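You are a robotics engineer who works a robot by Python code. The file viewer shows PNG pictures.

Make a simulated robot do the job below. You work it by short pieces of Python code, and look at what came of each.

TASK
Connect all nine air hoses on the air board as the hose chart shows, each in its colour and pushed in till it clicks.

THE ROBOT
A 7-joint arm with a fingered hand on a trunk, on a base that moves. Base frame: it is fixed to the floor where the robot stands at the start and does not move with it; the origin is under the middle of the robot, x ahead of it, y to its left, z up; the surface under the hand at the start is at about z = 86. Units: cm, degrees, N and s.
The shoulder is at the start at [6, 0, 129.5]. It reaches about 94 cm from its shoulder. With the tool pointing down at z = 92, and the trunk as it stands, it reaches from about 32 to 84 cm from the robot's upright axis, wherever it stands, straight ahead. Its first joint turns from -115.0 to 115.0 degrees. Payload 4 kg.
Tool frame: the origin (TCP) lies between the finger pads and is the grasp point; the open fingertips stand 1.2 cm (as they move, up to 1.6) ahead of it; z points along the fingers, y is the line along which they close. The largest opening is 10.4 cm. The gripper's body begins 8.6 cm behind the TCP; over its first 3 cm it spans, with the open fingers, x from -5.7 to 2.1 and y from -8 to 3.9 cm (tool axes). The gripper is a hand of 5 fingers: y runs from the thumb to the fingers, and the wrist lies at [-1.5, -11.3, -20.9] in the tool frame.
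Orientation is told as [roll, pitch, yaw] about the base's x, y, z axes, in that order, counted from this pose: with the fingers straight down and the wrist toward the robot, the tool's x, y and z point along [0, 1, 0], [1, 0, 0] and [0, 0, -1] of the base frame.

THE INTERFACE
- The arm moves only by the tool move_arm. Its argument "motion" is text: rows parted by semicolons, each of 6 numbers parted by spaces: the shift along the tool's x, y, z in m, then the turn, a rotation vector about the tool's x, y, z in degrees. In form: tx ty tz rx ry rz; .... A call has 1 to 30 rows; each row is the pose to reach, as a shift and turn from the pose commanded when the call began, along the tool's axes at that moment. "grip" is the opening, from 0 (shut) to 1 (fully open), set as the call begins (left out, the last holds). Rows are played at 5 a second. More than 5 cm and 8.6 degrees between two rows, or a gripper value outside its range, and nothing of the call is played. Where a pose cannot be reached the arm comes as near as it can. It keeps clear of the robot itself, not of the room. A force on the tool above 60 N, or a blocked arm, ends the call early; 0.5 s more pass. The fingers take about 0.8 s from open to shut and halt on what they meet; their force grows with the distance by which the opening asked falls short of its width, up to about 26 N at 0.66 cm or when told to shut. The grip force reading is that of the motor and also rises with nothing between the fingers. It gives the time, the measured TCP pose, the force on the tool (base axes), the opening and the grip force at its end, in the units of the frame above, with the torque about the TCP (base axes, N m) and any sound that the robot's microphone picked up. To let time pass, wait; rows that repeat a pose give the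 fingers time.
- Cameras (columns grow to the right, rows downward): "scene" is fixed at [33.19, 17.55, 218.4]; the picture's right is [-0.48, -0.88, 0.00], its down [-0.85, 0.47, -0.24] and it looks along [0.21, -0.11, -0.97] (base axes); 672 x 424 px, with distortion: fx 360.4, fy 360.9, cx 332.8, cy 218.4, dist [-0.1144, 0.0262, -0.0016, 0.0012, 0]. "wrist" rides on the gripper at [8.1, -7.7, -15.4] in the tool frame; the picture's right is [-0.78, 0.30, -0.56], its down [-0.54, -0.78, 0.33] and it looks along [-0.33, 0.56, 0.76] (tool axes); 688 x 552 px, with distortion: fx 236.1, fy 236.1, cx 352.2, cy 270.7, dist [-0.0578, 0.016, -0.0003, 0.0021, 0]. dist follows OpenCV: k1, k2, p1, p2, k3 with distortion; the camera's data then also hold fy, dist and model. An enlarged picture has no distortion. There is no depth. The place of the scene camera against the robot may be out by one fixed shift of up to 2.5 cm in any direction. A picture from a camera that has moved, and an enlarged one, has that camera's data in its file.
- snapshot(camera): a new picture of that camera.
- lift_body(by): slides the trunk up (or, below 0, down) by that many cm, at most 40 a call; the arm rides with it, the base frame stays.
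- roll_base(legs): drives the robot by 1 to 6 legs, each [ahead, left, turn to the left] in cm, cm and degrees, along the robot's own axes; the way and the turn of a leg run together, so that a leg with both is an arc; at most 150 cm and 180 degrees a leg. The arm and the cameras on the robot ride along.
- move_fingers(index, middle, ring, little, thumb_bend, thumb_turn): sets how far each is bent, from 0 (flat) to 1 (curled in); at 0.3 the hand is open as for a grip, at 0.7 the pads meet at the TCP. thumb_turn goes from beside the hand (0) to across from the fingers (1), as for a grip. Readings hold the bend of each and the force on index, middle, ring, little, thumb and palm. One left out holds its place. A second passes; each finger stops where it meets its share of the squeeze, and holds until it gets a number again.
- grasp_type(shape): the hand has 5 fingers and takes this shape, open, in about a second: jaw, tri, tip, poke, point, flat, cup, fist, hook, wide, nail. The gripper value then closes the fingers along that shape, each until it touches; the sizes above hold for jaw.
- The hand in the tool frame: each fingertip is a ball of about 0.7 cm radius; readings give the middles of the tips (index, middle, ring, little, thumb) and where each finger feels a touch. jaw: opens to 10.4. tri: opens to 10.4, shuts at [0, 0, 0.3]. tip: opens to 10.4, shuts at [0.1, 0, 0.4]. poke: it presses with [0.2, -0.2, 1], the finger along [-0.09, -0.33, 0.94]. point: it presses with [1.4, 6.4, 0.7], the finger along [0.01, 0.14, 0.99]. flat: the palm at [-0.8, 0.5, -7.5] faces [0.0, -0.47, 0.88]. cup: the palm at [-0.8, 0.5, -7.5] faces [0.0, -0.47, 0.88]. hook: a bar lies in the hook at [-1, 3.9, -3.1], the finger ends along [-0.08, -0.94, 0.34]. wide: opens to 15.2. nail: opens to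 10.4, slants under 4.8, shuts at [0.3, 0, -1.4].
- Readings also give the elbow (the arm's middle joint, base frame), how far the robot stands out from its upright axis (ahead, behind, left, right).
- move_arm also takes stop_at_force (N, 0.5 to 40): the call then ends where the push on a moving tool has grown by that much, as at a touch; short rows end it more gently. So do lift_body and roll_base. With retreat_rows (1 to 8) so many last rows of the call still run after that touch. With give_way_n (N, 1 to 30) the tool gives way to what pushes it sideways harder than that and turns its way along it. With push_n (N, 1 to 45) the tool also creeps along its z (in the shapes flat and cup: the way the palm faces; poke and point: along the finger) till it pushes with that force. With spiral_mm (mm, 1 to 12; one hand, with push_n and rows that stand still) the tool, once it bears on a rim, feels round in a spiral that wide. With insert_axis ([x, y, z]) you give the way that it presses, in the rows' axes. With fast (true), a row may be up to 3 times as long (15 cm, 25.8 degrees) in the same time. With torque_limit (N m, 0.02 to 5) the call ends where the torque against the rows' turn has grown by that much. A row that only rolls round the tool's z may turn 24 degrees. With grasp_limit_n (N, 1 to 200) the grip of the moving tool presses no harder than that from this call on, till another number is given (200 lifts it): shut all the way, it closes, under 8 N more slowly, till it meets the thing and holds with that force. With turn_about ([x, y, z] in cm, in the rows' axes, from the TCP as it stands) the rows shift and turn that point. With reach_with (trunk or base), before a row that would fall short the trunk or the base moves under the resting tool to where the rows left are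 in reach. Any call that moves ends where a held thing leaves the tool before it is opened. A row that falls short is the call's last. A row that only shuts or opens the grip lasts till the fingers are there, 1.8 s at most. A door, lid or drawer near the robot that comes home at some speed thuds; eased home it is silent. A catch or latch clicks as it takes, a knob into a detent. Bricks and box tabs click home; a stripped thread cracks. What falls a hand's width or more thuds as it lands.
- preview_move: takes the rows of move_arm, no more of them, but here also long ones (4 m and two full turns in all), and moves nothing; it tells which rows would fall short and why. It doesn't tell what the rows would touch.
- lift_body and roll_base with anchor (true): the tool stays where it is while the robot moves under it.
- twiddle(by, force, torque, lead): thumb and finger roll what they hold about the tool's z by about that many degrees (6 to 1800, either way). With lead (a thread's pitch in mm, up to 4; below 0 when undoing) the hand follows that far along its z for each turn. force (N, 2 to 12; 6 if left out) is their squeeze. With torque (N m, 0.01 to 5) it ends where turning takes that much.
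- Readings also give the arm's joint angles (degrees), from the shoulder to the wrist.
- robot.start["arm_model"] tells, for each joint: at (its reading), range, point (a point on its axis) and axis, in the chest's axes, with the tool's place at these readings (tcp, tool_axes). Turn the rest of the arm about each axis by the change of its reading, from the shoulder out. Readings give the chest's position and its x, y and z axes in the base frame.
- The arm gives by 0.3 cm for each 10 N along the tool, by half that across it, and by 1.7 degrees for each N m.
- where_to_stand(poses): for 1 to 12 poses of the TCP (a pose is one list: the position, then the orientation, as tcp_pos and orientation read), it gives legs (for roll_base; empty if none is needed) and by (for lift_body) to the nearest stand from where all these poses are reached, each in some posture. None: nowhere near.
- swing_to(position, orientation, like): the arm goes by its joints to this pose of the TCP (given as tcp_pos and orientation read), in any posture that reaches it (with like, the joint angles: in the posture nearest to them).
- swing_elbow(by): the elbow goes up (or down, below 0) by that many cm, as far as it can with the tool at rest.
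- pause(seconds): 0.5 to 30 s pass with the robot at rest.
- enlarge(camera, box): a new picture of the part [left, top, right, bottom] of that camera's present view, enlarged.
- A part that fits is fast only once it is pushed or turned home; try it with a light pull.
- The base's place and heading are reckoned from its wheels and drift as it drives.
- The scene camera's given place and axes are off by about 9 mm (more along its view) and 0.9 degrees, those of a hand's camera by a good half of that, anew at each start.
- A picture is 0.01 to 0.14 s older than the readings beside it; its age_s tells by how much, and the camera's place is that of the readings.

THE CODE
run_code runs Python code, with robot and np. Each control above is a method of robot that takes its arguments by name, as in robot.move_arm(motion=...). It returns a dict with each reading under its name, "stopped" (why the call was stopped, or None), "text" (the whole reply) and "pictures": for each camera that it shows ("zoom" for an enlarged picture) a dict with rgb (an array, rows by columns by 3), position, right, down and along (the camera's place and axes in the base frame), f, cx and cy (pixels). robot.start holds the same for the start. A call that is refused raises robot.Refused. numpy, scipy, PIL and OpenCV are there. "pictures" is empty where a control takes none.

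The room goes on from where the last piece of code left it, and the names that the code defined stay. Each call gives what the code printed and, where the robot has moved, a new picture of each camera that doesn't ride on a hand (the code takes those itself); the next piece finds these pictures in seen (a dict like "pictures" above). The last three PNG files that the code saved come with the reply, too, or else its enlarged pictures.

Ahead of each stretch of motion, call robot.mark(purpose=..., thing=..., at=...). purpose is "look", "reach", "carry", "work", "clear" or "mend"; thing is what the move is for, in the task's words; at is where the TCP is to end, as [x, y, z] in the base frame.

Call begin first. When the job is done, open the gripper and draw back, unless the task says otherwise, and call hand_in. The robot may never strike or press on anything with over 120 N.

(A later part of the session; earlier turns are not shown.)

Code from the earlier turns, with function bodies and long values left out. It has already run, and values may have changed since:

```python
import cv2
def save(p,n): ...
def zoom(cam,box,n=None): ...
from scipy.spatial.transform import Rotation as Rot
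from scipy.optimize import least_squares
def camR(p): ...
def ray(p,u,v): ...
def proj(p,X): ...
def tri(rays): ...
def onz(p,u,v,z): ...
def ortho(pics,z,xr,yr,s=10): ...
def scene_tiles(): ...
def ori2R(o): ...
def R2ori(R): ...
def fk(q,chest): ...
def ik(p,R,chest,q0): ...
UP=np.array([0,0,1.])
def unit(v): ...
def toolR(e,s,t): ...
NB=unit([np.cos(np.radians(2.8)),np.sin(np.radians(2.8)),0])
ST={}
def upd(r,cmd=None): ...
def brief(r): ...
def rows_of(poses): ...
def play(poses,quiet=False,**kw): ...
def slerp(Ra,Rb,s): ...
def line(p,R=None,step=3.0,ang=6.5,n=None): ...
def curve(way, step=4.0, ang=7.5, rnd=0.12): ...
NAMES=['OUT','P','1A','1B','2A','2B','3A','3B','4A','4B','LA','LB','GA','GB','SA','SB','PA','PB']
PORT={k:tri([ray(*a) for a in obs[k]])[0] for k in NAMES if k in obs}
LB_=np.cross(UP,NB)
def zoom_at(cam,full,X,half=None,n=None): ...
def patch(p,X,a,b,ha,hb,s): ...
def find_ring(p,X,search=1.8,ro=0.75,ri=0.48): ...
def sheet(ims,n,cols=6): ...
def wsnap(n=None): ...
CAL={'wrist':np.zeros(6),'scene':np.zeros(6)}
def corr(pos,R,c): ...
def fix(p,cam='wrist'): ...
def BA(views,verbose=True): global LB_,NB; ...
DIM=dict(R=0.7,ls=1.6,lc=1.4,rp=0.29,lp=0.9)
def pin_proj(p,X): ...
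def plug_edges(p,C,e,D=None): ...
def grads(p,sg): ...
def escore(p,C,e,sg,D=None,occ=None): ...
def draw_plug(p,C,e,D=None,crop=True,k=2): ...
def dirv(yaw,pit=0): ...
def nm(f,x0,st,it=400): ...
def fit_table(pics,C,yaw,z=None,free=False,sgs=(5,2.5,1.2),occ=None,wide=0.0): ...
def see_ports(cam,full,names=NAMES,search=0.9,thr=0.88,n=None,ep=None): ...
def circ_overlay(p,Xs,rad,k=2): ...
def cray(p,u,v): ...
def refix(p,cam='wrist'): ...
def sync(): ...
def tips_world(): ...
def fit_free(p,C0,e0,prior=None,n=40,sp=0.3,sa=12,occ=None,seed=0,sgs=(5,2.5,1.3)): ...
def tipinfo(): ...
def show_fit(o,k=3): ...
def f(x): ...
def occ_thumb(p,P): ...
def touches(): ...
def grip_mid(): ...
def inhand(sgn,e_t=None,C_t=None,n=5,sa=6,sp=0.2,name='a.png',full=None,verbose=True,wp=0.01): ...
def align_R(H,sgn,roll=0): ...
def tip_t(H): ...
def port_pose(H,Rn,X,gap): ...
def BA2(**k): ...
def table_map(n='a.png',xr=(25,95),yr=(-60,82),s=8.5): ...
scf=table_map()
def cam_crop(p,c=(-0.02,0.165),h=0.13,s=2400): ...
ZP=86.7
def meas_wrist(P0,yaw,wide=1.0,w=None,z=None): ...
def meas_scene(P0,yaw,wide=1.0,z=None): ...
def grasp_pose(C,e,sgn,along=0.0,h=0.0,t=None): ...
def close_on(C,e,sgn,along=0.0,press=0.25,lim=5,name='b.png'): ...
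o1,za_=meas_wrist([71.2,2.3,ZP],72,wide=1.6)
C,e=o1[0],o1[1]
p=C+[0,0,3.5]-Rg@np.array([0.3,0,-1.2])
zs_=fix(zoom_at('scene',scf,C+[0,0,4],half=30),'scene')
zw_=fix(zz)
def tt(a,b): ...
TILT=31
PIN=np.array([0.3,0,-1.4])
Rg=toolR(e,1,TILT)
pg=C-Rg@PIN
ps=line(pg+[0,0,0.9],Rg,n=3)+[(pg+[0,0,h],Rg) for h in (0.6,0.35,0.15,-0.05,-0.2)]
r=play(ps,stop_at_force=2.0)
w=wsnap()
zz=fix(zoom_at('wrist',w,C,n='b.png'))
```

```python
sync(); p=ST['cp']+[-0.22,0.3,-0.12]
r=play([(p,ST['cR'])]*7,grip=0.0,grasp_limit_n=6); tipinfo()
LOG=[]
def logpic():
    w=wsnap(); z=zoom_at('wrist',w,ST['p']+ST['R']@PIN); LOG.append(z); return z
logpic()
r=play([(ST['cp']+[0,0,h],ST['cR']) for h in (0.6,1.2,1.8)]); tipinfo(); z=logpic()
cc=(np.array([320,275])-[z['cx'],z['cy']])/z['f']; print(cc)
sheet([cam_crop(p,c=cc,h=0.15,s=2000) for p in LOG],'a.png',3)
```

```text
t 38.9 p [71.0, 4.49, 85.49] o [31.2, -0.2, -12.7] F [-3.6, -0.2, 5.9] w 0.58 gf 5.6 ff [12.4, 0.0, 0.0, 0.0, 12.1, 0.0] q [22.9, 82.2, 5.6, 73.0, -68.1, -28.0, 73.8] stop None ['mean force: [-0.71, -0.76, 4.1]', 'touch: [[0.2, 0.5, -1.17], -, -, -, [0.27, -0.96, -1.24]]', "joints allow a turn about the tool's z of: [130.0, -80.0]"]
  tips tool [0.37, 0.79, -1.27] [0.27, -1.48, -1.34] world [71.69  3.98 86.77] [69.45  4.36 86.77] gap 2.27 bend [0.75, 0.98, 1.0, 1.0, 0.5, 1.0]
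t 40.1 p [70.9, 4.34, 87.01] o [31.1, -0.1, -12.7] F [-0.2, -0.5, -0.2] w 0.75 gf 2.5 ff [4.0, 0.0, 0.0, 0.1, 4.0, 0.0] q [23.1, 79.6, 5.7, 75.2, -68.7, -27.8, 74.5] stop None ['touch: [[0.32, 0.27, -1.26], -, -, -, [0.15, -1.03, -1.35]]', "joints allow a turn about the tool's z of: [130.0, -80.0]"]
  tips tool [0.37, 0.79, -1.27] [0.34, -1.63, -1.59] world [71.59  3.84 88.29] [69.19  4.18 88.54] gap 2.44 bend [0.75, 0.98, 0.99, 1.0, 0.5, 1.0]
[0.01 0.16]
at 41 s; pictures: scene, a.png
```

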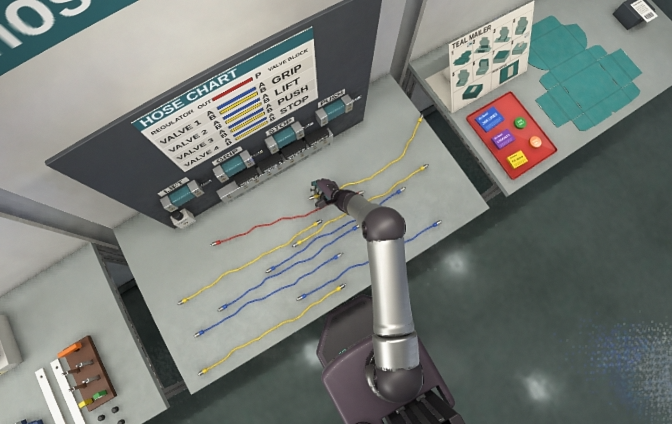

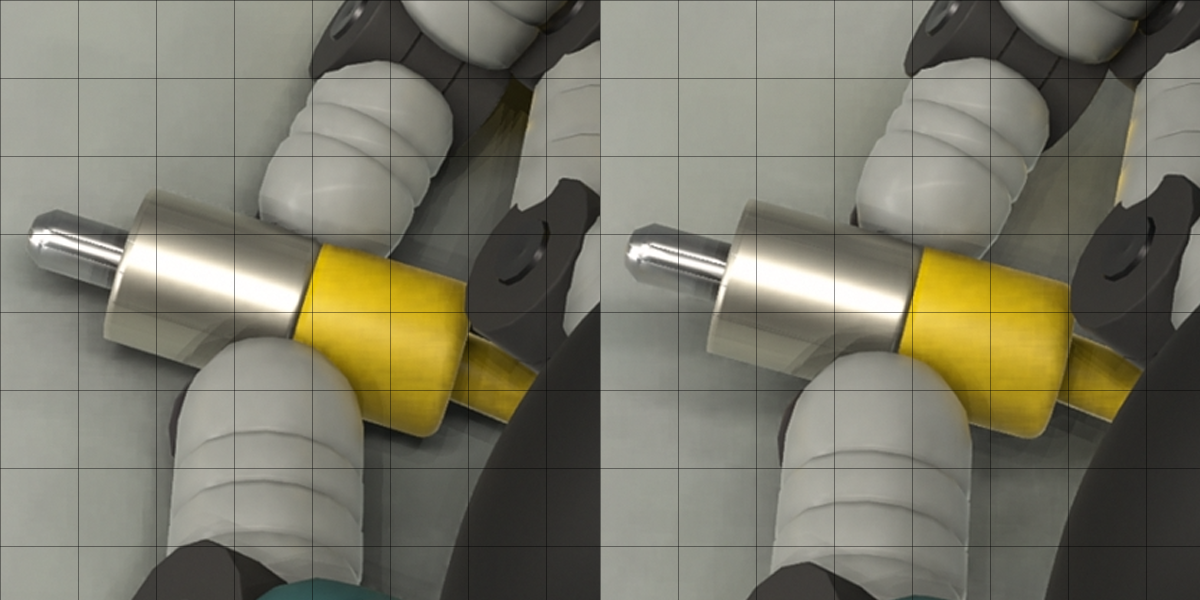

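```python
robot.mark(purpose='carry',thing='yellow hose to valve 3 B',at=[84,1.3,92.6])
def yawR(a,R=None): return Rot.from_euler('z',a,degrees=True).as_matrix()@(ST['cR'] if R is None else R)
r=play(line(ST['cp']+[0.5,0,0.3],yawR(-8),n=6),grip=0.0,grasp_limit_n=14); tipinfo(); print(r['ft_torque']); logpic()
if not r['stopped']:
    r=play(line(ST['cp']+[1.2,-0.2,0.3],yawR(-12),n=4)); tipinfo(); print(r['ft_torque']); logpic()
if not r['stopped']:
    r=play(line(ST['cp']+[1.5,-0.2,0.3],yawR(-12),n=4)); tipinfo(); print(r['ft_torque']); logpic()
sheet([cam_crop(p,c=cc,h=0.15,s=2000) for p in LOG[1:]],'a.png',2)
zoom_at('scene',scf,[75,-10,90],half=70,n='c.png');
```

```text
t 42.7 p [71.49, 4.36, 87.49] o [31.1, -0.3, -21.1] F [0.0, 0.1, -0.1] w 0.55 gf 6.4 ff [8.6, 0.1, 0.1, 0.0, 8.3, 0.0] q [20.2, 78.1, 4.2, 78.6, -50.0, -26.7, 65.3] stop None ['touch: [[0.33, 0.32, -1.3], -, -, -, [0.2, -1.05, -1.26]]', "joints allow a turn about the tool's z of: [130.0, -100.0]"]
  tips tool [0.37, 0.79, -1.27] [0.41, -1.58, -1.55] world [72.1   3.76 88.77] [69.85  4.51 89.02] gap 2.39 bend [0.75, 1.0, 1.0, 1.0, 0.5, 1.0]
[-0.02, 0.03, 0.04]
t 44.6 p [72.61, 4.12, 87.87] o [31.3, -0.5, -33.1] F [-0.8, -0.5, 0.2] w 0.55 gf 6.2 ff [8.5, 0.0, 0.0, 0.0, 8.3, 0.1] q [12.2, 77.1, -1.8, 80.8, -25.5, -27.2, 59.7] stop None ['touch: [[0.29, 0.41, -1.32], -, -, -, [0.35, -0.98, -1.38]]', "joints allow a turn about the tool's z of: [130.0, -120.0]"]
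  tips tool [0.37, 0.79, -1.27] [0.41, -1.58, -1.55] world [73.07  3.41 89.15] [71.03  4.61 89.39] gap 2.39 bend [0.75, 1.0, 1.0, 1.0, 0.5, 1.0]
[-0.03, 0.0, 0.03]
t 46.1 p [74.11, 4.03, 87.83] o [31.2, -0.4, -44.8] F [-0.2, 0.1, -0.3] w 0.55 gf 6.5 ff [8.4, 0.0, 0.0, 0.0, 8.2, 0.1] q [3.4, 77.3, -8.4, 80.2, -4.3, -24.5, 58.5] stop None ['touch: [[0.3, 0.44, -1.27], -, -, -, [0.25, -1.02, -1.31]]', "joints allow a turn about the tool's z of: [130.0, -140.0]"]
  tips tool [0.37, 0.79, -1.27] [0.41, -1.58, -1.55] world [74.42  3.24 89.11] [72.66  4.83 89.36] gap 2.39 bend [0.75, 1.0, 1.0, 1.0, 0.5, 1.0]
[-0.01, 0.01, 0.04]
at 46 s; pictures: scene, a.png, c.png
```

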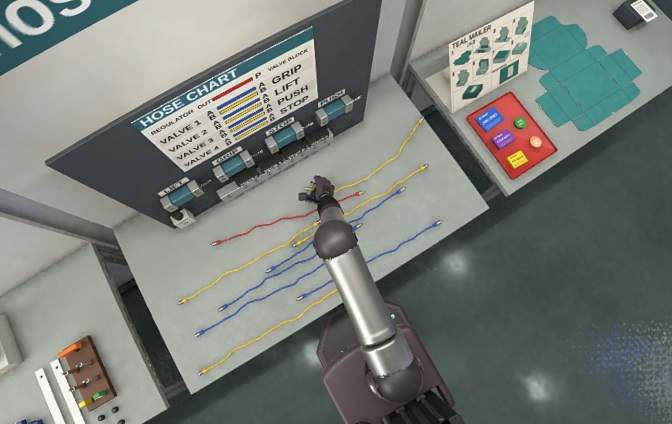

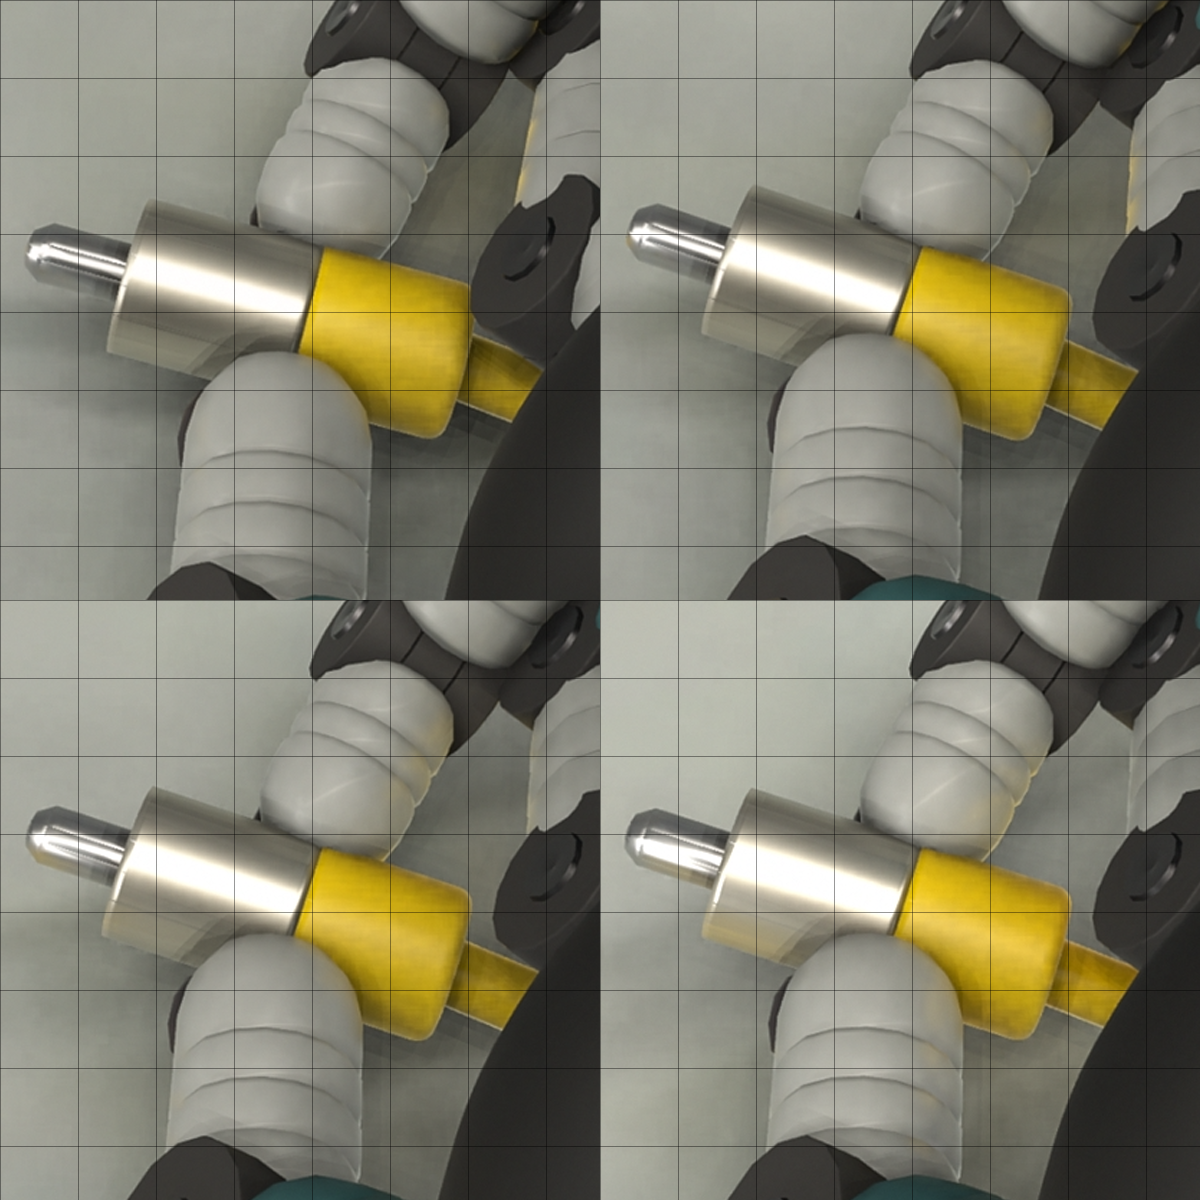

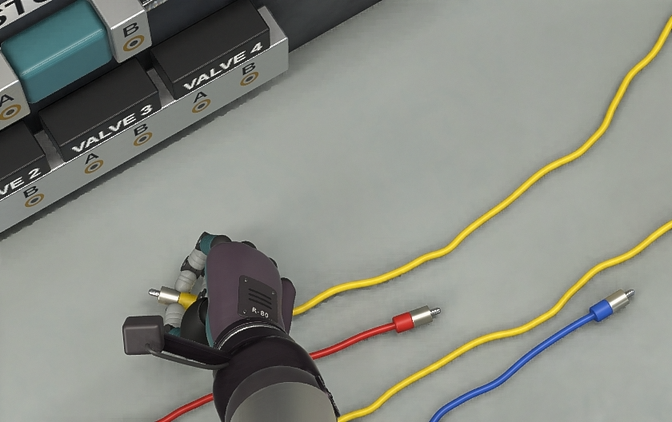

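```python
_M=np.zeros((1000,1000),np.uint8)
for poly in ([(160,600),(165,430),(178,372),(210,338),(265,325),(318,334),(356,370),(372,420),(372,600)],[(432,600),(462,500),(532,370),(486,320),(500,240),(570,180),(600,180),(600,600)]):
    pn=(np.array(poly,float)-300)/2000+cc; cv2.fillPoly(_M,[np.round(pn*1000+500).astype(np.int32)],255)
_M=cv2.GaussianBlur(_M,(0,0),1.5).astype(np.float32)/255
H=inhand(1)
Rn=align_R(H,1); pp=port_pose(H,Rn,PORT['3B'],2.0); sync(); print(pp,R2ori(Rn))
path=curve([(pp-NB*2.0+[0,0.3,-0.8],slerp(ST['cR'],Rn,0.9)),(pp,Rn)],step=2.0,ang=5)
print(len(path),robot.preview_move(motion=rows_of(path))['text'])
```

```text
C [73.54  4.06 89.11] yaw 45.1 pitch 0.8 score 0.406 tool [ 0.34 -0.42 -1.3 ] [0.86 0.   0.51]
  C [73.54  4.06 89.11] yaw 45.1 pitch 0.8 score 0.406 tool [ 0.34 -0.42 -1.3 ] [0.86 0.   0.51]
  mid [ 0.33 -0.34 -1.35]
[80.9   0.27 92.73] [ 30.4    0.   -87.12]
11 every row is in reach
fingertips at the last pose, as now bent (base frame): [[80.7, -0.6, 94.2], [77.3, 0.3, 97.5], [75.5, 0.3, 97.2], [74.2, 0.4, 97.1], [80.5, 1.7, 94.4]]
at 46 s; pictures: scene, a.png
```

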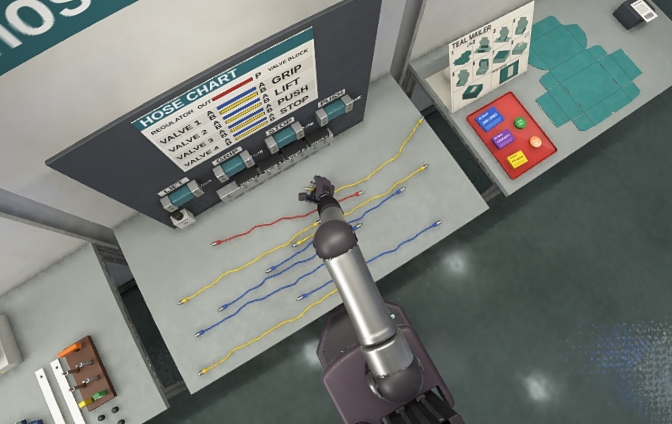

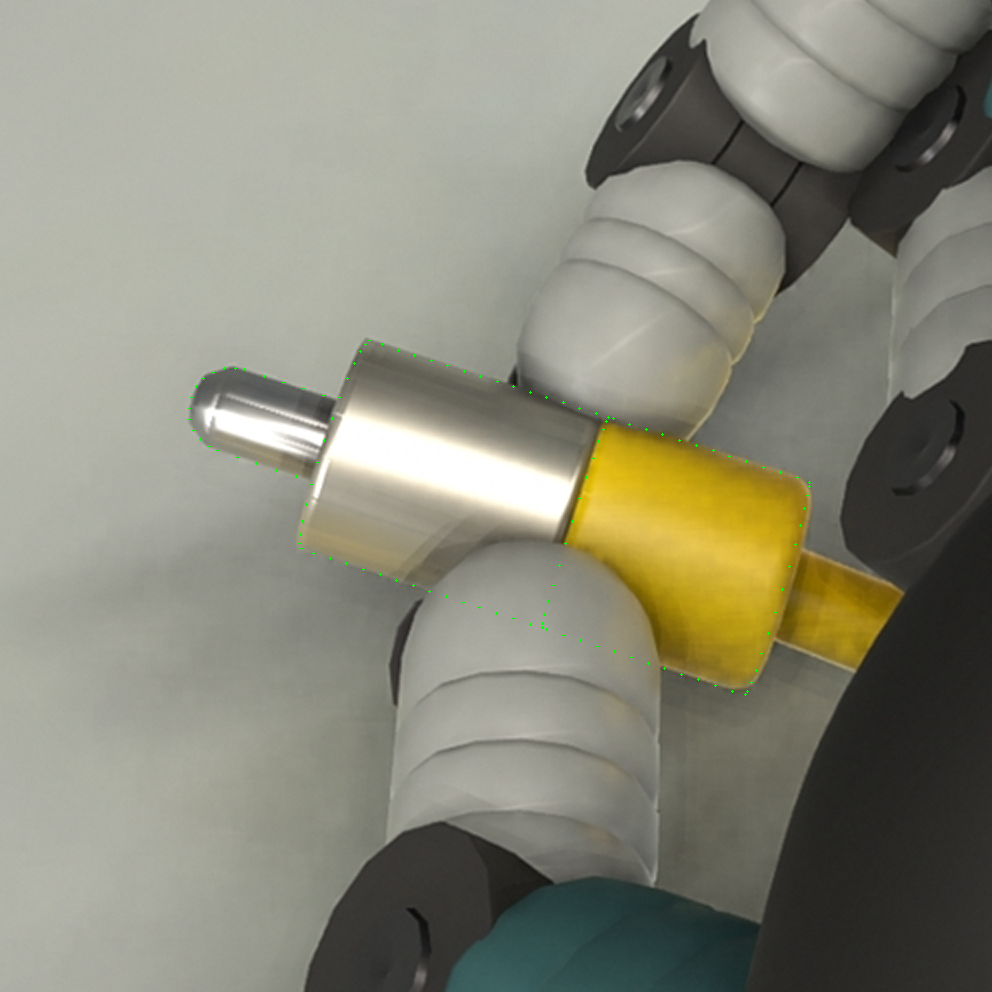

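```python
r=play(path); tipinfo(); print(r['ft_torque'])
w=wsnap('b.png'); v=see_ports('wrist',w); print(list(v['obs']))
H=inhand(1,H['e'],H['C'],full=w)
zoom_at('scene',scf,[80,0,100],half=50,n='c.png');
```

```text
t 49.4 p [81.01, 0.32, 92.93] o [30.4, 0.0, -87.3] F [0.2, 0.1, -1.2] w 0.65 gf 6.0 ff [8.3, 0.0, 0.1, 0.0, 7.5, 0.1] q [-28.1, 98.8, -68.2, 58.3, 49.7, 27.2, 93.4] stop None ['touch: [[0.14, 0.34, -1.04], -, -, -, [0.27, -1.07, -1.26]]', "joints allow a turn about the tool's z of: [70.0, -190.0]"]
  tips tool [0.37, 0.79, -1.27] [0.3, -1.45, -1.46] world [80.72 -0.48 94.21] [80.46  1.75 94.34] gap 2.25 bend [0.75, 1.0, 1.0, 1.0, 0.5, 1.0]
[-0.01, 0.0, 0.02]
['2B', '3A', '3B', '4A', '4B']
  C [80.58  0.55 94.04] yaw 6.9 pitch 20.0 score 0.387 tool [ 0.2  -0.25 -1.17] [ 0.98 -0.07  0.18]
  C [80.58  0.55 94.04] yaw 6.9 pitch 20.0 score 0.387 tool [ 0.2  -0.25 -1.17] [ 0.98 -0.07  0.18]
  mid [ 0.27 -0.35 -1.26]
at 54 s; pictures: scene, b.png, a.png, c.png
```

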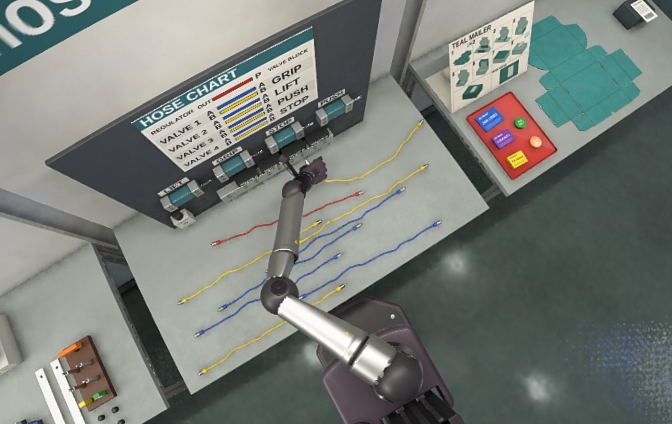

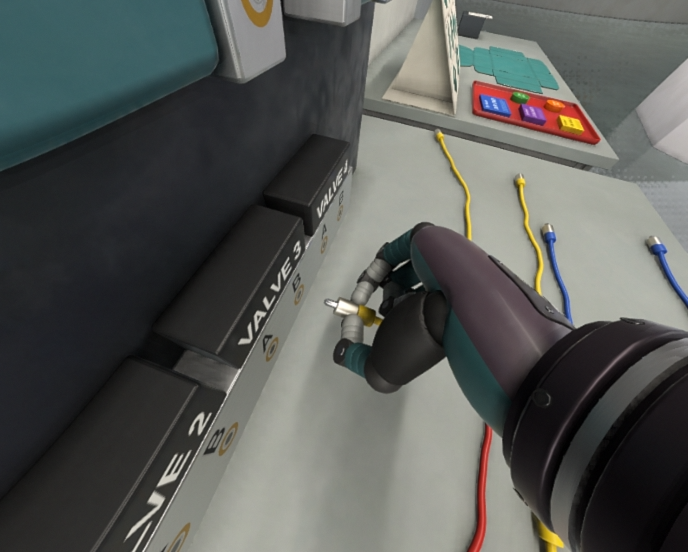

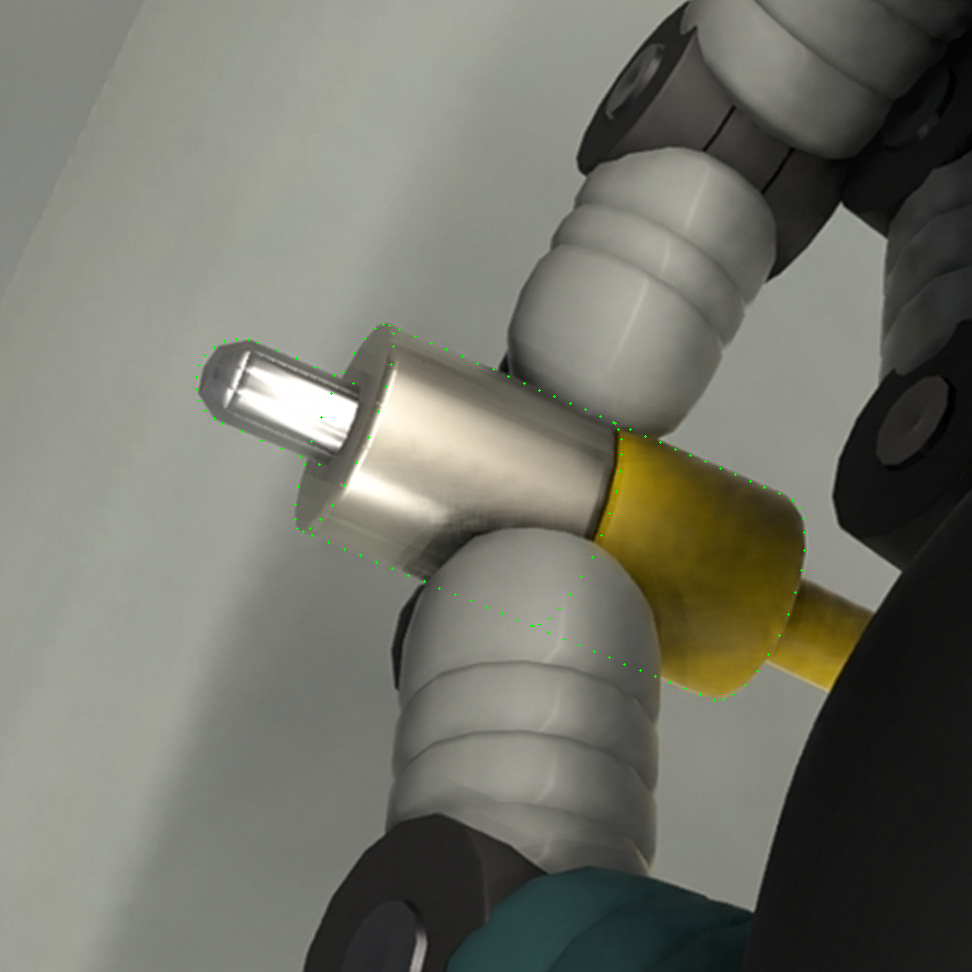

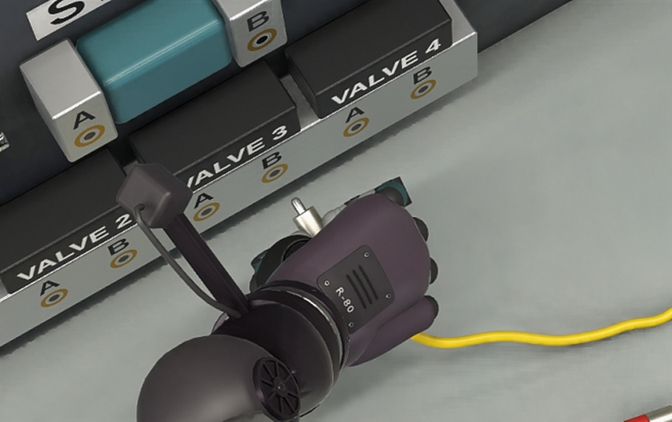

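```python
def locate(v):
    # small correction of the (calibrated) camera pose from the ports seen; returns Rw,tw with X_true=Rw@X+tw
    pos,R=corr(v['pos'],v['R'],CAL['wrist']); ks=list(v['obs'])
    if not ks: return np.eye(3),np.zeros(3)
    c0=ST['p']
    def T(x): Q=Rot.from_rotvec(np.radians(x[:3])).as_matrix(); return Q,c0-Q@c0+x[3:]
    def f(x):
        Q,t=T(x); c=(np.array([PORT[k] for k in ks])-(Q@pos+t))@(Q@R); c/=np.linalg.norm(c,axis=1)[:,None]
        return np.r_[(c-np.array([v['obs'][k] for k in ks])).ravel()/0.0006,x[:3]/LOCS[0],x[3:]/LOCS[1]]
    s=least_squares(f,np.zeros(6),loss='soft_l1',f_scale=2); print('  locate',ks,s.x,'res %.2f'%np.sqrt(np.mean(s.fun[:-6]**2))); return T(s.x)
LOCS=[0.2,0.12]
def cam_clear(p,R):
    wf=fix(w); Rc=ST['R'].T@camR(wf); pc=ST['R'].T@(wf['position']-ST['p'])
    K=np.array([pc+Rc@[a,b,c] for a in(-1.3,1.3) for b in(-1.3,1.3) for c in(0.1,-2.6)]); W=p+K@R.T
    return PORT['3B']@NB-(W@NB).max(),W.mean(0)
def rel(H,k,T=None):
    Q,t=T or (np.eye(3),np.zeros(3)); C=Q@H['Cw']+t; e=Q@H['ew']; S=C+e*(DIM['ls']+DIM['lp']-DIM['rp']); B=np.array([NB,LB_,UP])
    print('  S rel port (in,left,up)',B@(S-PORT[k]),'C',B@(C-PORT[k]),'yaw %.1f pitch %.1f'%(np.degrees(np.arctan2(e@LB_,e@NB)),np.degrees(np.arcsin(e[2])))); return C,e,S
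w=wsnap(); v=see_ports('wrist',w,n='b.png'); T=locate(v)
H=inhand(1,H['e'],H['C'],full=w); C_,e_,S_=rel(H,'3B',T)
pf=ST['p']+(PORT['3B']-NB*1.6-C_); print(pf,cam_clear(pf,ST['R']))
```

```text
locate ['2B', '3A', '3B', '4A', '4B'] [ 0.    0.01 -0.01 -0.03 -0.02 -0.07] res 0.12
  C [80.65  0.57 94.06] yaw 5.2 pitch 23.9 score 0.380 tool [ 0.27 -0.27 -1.15] [ 0.99 -0.04  0.11]
  C [80.65  0.57 94.06] yaw 5.2 pitch 23.9 score 0.380 tool [ 0.27 -0.27 -1.15] [ 0.99 -0.04  0.11]
  mid [ 0.27 -0.35 -1.26]
  S rel port (in,left,up) [-2.37 -0.03  0.9 ] C [-4.48 -0.12 -0.03] yaw 2.3 pitch 23.9
[83.88  0.58 92.96] (np.float64(0.5006786542573707), array([ 82.46,   8.81, 111.51]))
at 60 s; pictures: b.png, a.png
```

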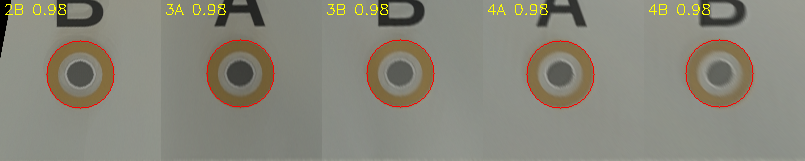

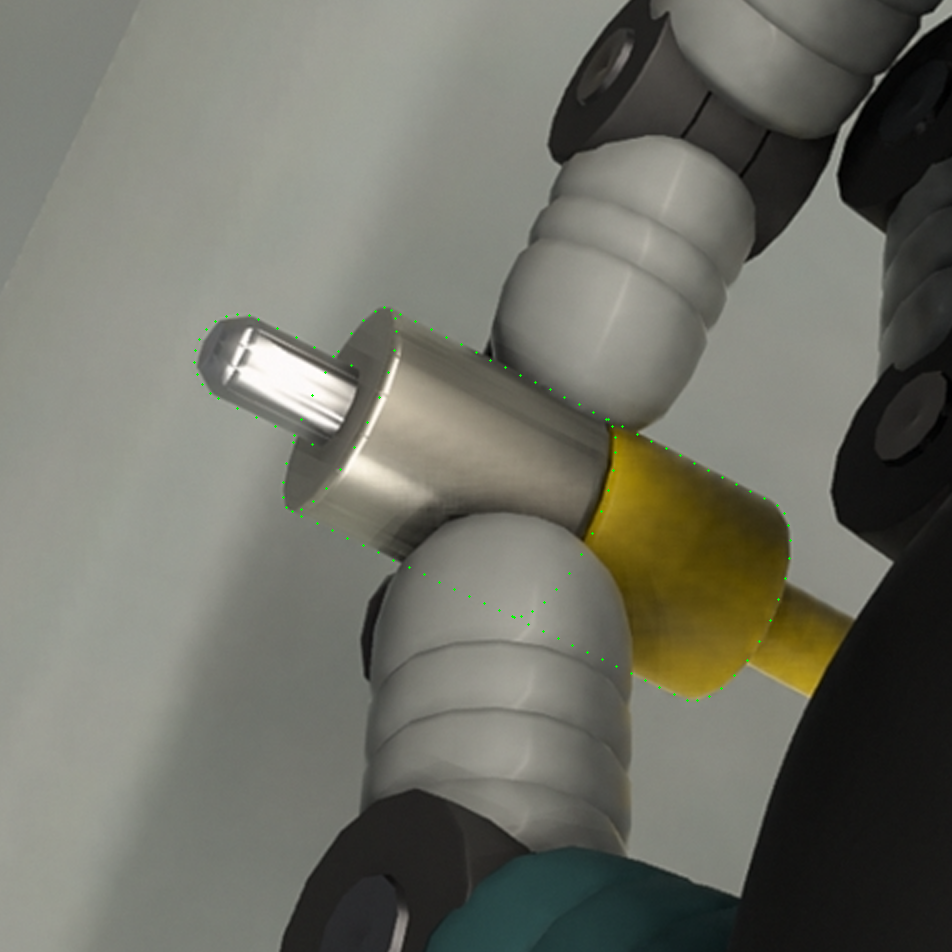

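```python
def look_port(k,sgn,names=None,name='a.png',n=3,sa=4):
    global H,w,Tl
    w=wsnap(); v=see_ports('wrist',w,names=names or NAMES); Tl=locate(v)
    H=inhand(sgn,H['e'],H['C'],full=w,name=name,n=n,sa=sa,sp=0.12,verbose=False); print('  inhand',H['C'],H['e'],round(H['s'],3)); return rel(H,k,Tl)
def shift(d,n=2,**kw): return play(line(ST['cp']+d,n=n),**kw)
C_,e_,S_=look_port('3B',1)
sync(); r=shift(PORT['3B']-NB*0.6-S_,n=4); tipinfo()
C_,e_,S_=look_port('3B',1)
zoom_at('scene',scf,PORT['3B'],half=25,n='c.png'); save(H['z'],'b.png')
```

```text
locate ['2B', '3A', '3B', '4A', '4B'] [-0.03  0.01 -0.02 -0.04 -0.02 -0.07] res 0.10
  inhand [ 0.28 -0.23 -1.16] [ 0.99 -0.08  0.06] 0.382
  S rel port (in,left,up) [-2.43  0.03  1.02] C [-4.49 -0.15 -0.02] yaw 5.0 pitch 26.8
t 69.2 p [82.78, 0.32, 91.91] o [30.4, 0.1, -87.3] F [0.9, 0.6, -0.5] w 0.5 gf 6.3 ff [7.8, 0.0, 0.0, 0.0, 7.1, 0.1] q [-25.1, 101.5, -70.9, 51.1, 48.3, 30.2, 97.7] stop None ['touch: [[0.31, 0.3, -0.87], -, -, -, [0.52, -1.03, -1.09]]', "joints allow a turn about the tool's z of: [50.0, -170.0]"]
  tips tool [0.52, 0.82, -1.34] [0.34, -1.46, -1.5] world [82.59 -0.51 93.33] [82.25  1.75 93.38] gap 2.29 bend [0.75, 1.0, 1.0, 1.0, 0.5, 1.0]
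  locate ['2B', '3A'] [-0.    0.   -0.03  0.03  0.   -0.01] res 0.04
  inhand [ 0.18 -0.34 -1.08] [ 0.99 -0.08  0.07] 0.351
  S rel port (in,left,up) [-0.64  0.06 -0.07] C [-2.71 -0.11 -1.1 ] yaw 4.7 pitch 26.4
at 73 s; pictures: scene, a.png, c.png, b.png
```

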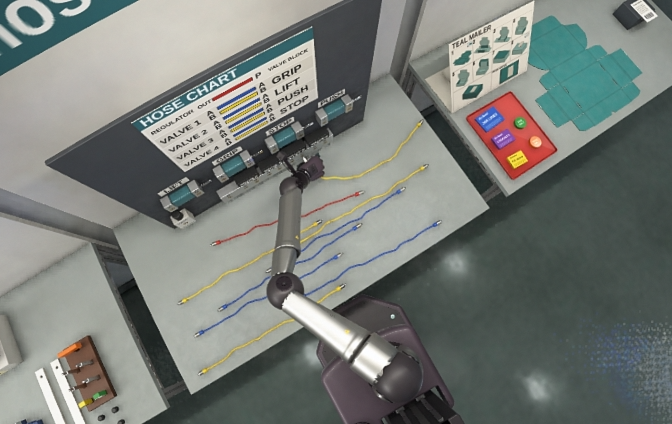

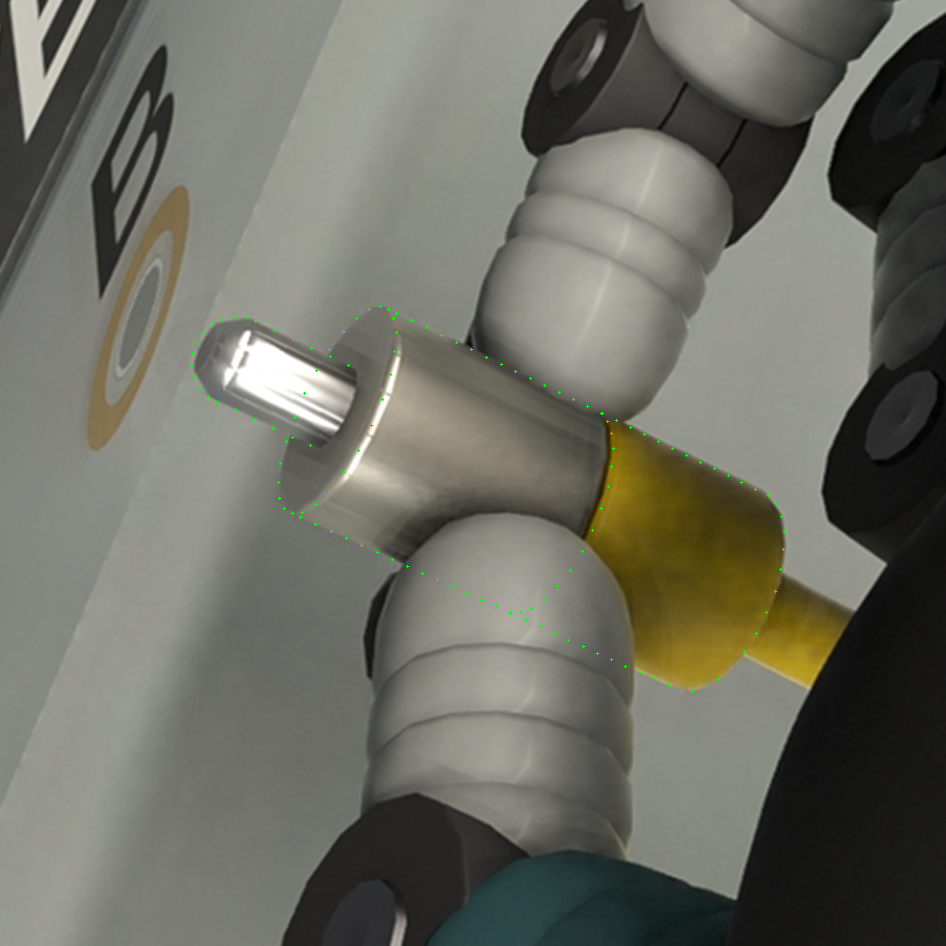

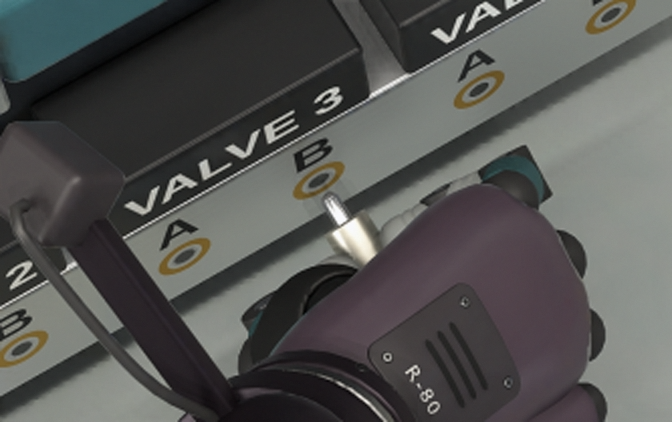

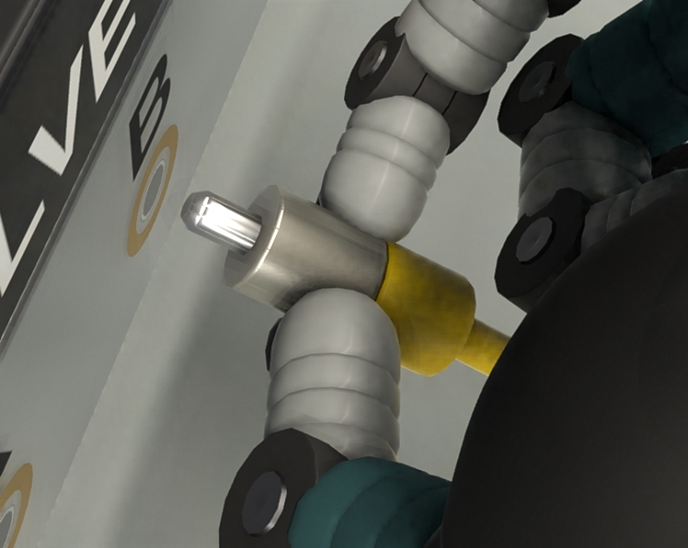

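```python
robot.mark(purpose='work',thing='yellow hose plug into valve 3 B',at=[83.9,0.4,93])
sync(); d=PORT['3B']+NB*0.25-S_-UP*0.03
lat=d-NB*(d@NB)
ps=[(ST['cp']+lat+NB*(d@NB)*f,ST['cR']) for f in (0.2,0.4,0.6,0.8,1.0)]
r=play(ps,stop_at_force=3.0); tipinfo()
C_,e_,S_=look_port('3B',1); save(H['z'],'b.png')
```

```text
t 75.1 p [83.42, 0.21, 91.87] o [30.6, -0.1, -87.0] F [-0.5, 2.6, -0.2] w 0.49 gf 8.9 ff [10.9, 0.1, 0.0, 0.0, 12.7, 0.1] q [-24.0, 102.0, -71.7, 48.7, 47.7, 31.2, 98.8] stop stopped in row 5: the force on the tool changed by as much as was asked; the commanded pose now lies on the row's line, as far along as the tool got ['touch: [[0.1, 0.32, -0.89], -, -, -, [0.48, -0.98, -1.12]]', "joints allow a turn about the tool's z of: [40.0, -170.0]", "stopped in row 5: the force on the tool changed by as much as was asked; the commanded pose now lies on the row's line, as far along as the tool got"]
  tips tool [0.3, 0.75, -1.34] [0.37, -1.5, -1.4] world [83.04 -0.56 93.18] [82.95  1.69 93.26] gap 2.25 bend [0.75, 1.0, 1.0, 1.0, 0.5, 1.0]
  inhand [ 0.12 -0.41 -1.1 ] [ 1.   -0.05  0.06] 0.34
  S rel port (in,left,up) [-0.11 -0.06 -0.09] C [-2.17 -0.18 -1.14] yaw 3.5 pitch 27.1
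at 75 s; pictures: scene, a.png, b.png
```

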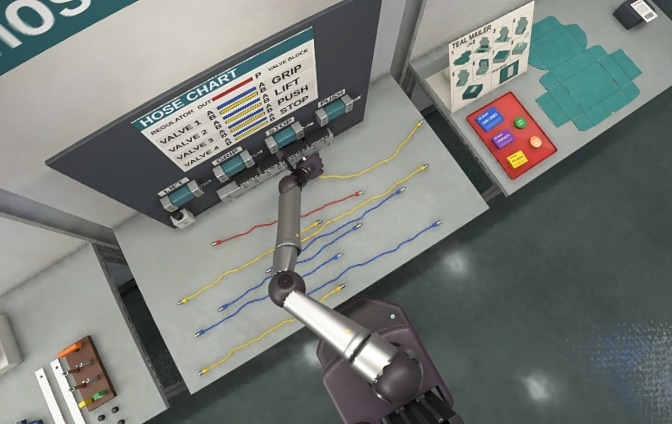

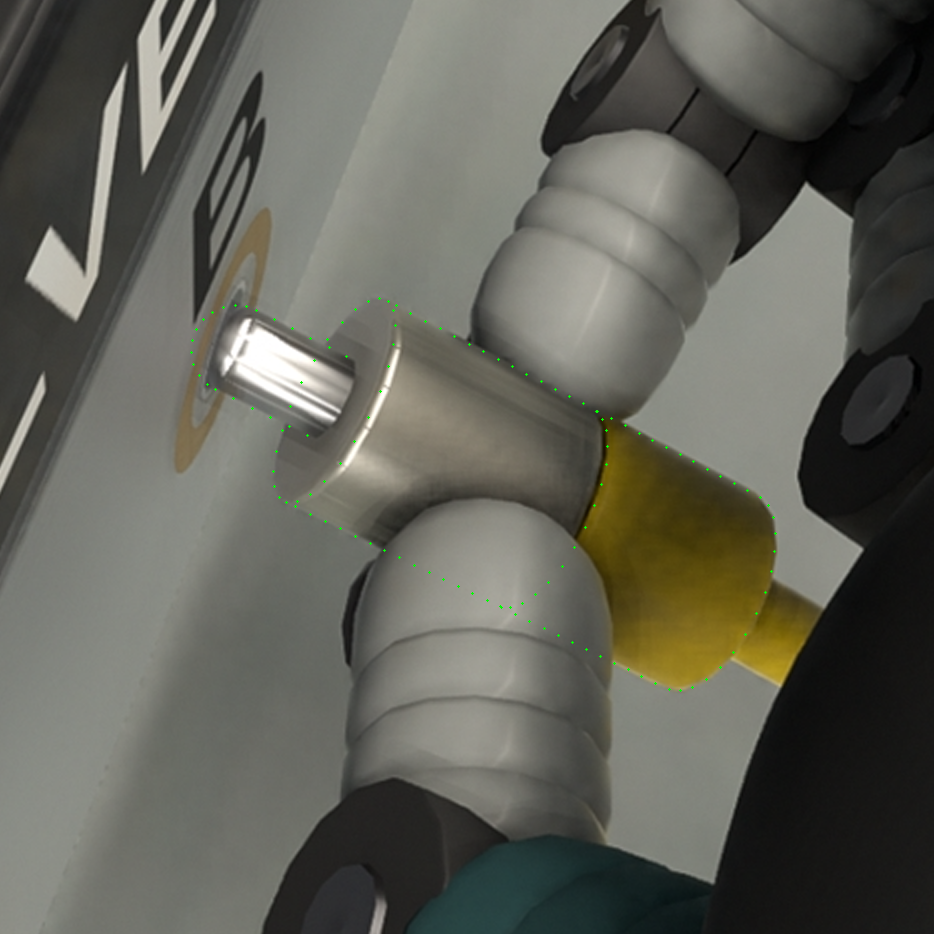

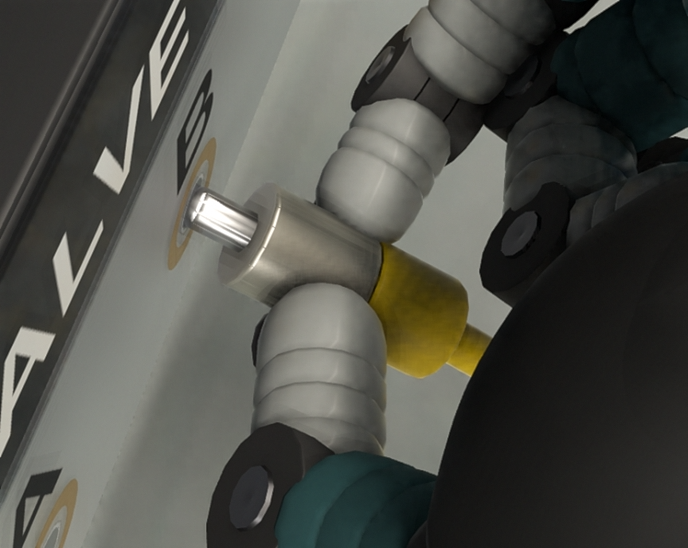

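```python
p0=ST['cp'].copy()
ps=[(p0+LB_*0.15*min(1,i/2)+UP*0.1*i+NB*0.02*i,ST['cR']) for i in range(1,7)]
r=play(ps,stop_at_force=9.0); tipinfo()
C_,e_,S_=look_port('3B',1,sa=7); save(H['z'],'b.png')
```

```text
t 76.5 p [83.54, 0.36, 92.18] o [30.4, -0.1, -87.2] F [-4.3, 1.6, -2.4] w 0.36 gf 14.4 ff [14.8, 0.0, 0.0, 0.0, 16.5, 0.0] q [-24.1, 101.6, -71.7, 48.9, 47.6, 31.6, 98.7] stop None ['touch: [[0.07, 0.34, -0.91], -, -, -, [0.53, -1.03, -1.04]]', "joints allow a turn about the tool's z of: [40.0, -170.0]"]
  tips tool [0.43, 0.8, -1.31] [0.43, -1.45, -1.38] world [83.29 -0.45 93.53] [83.14  1.79 93.59] gap 2.25 bend [0.75, 1.0, 1.0, 1.0, 0.5, 1.0]
  inhand [-0.1  -0.34 -1.14] [ 0.99 -0.02  0.16] 0.328
  S rel port (in,left,up) [-0.09 -0.06 -0.07] C [-2.25 -0.11 -0.91] yaw 1.5 pitch 21.2
at 77 s; pictures: scene, a.png, b.png
```

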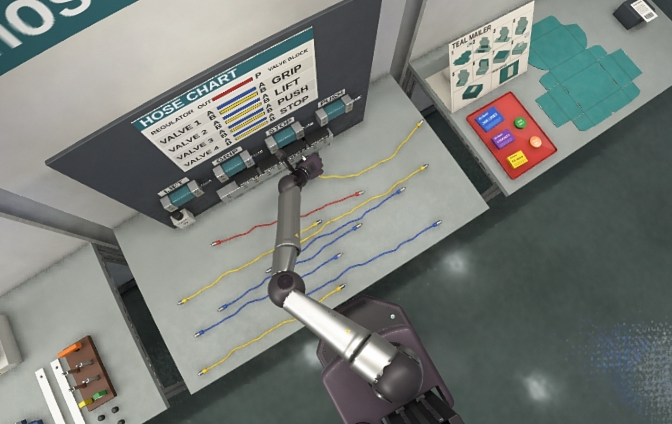

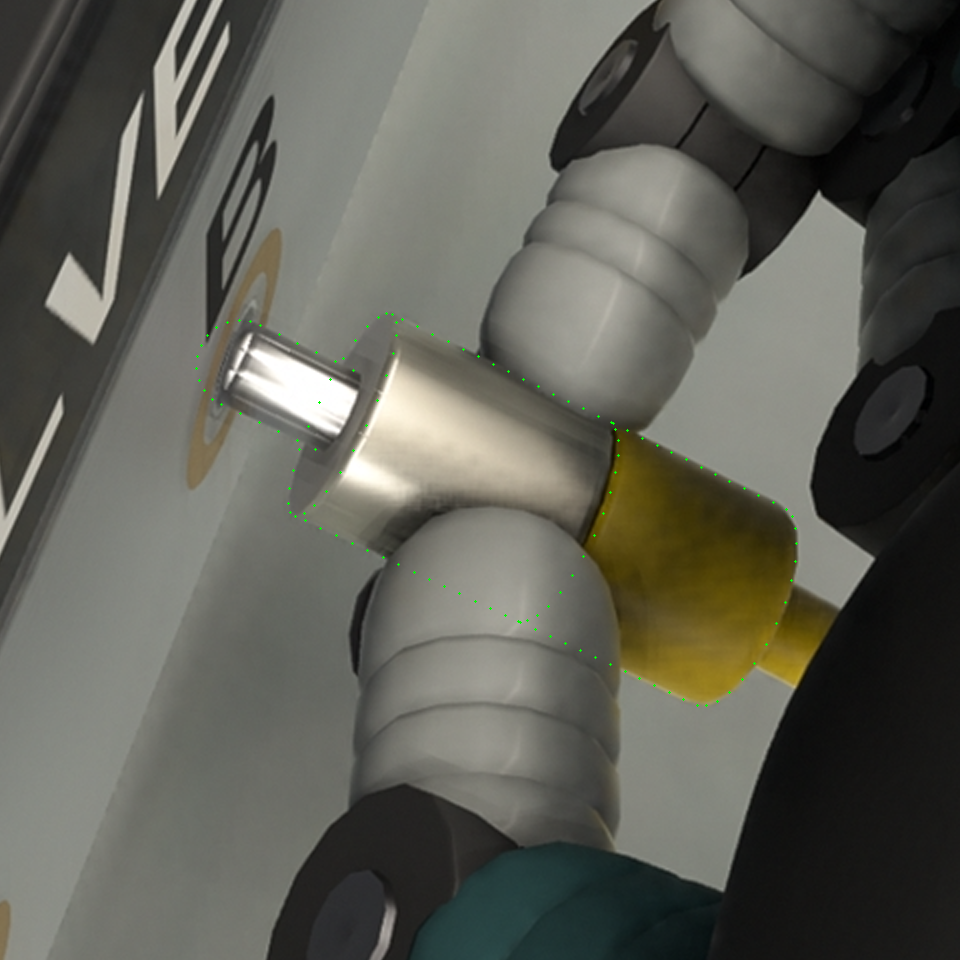

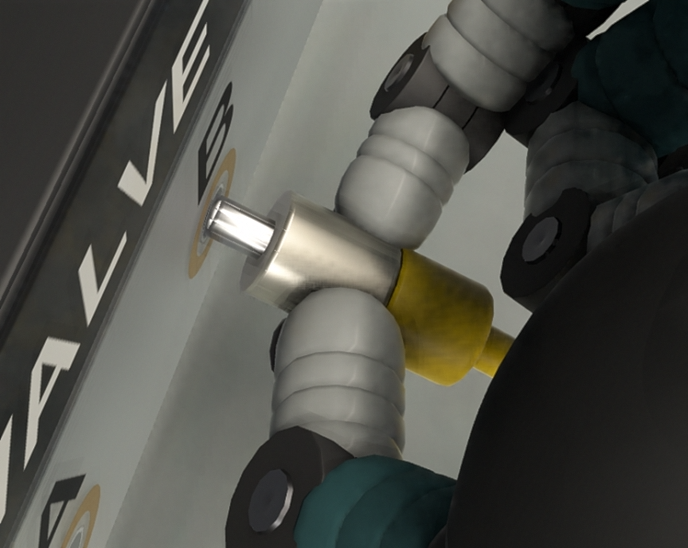

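```python
p0=ST['cp'].copy()
ps=[(p0+LB_*0.08*min(1,i/2)+UP*0.125*i-NB*0.01*i,ST['cR']) for i in range(1,8)]
r=play(ps,stop_at_force=8.0); tipinfo()
C_,e_,S_=look_port('3B',1,sa=9); save(H['z'],'b.png')
```

```text
t 78.4 p [83.54, 0.3, 93.16] o [30.4, -0.1, -87.2] F [-2.4, 1.1, -3.8] w 0.35 gf 14.0 ff [13.8, 0.0, 0.0, 0.0, 15.4, 0.0] q [-24.5, 100.4, -71.2, 50.1, 47.5, 31.6, 97.6] stop None ['touch: [[0.26, 0.36, -1.02], -, -, -, [0.43, -0.98, -0.87]]', "joints allow a turn about the tool's z of: [40.0, -170.0]"]
  tips tool [0.35, 0.72, -1.23] [0.46, -1.49, -1.4] world [83.25 -0.43 94.4 ] [83.16  1.78 94.6 ] gap 2.22 bend [0.75, 1.0, 1.0, 1.0, 0.5, 1.0]
  inhand [-0.13 -0.36 -1.41] [ 0.82 -0.    0.57] 0.321
  S rel port (in,left,up) [-0.1  -0.15  0.12] C [-2.41 -0.15  0.29] yaw 0.1 pitch -4.2
at 78 s; pictures: scene, a.png, b.png
```

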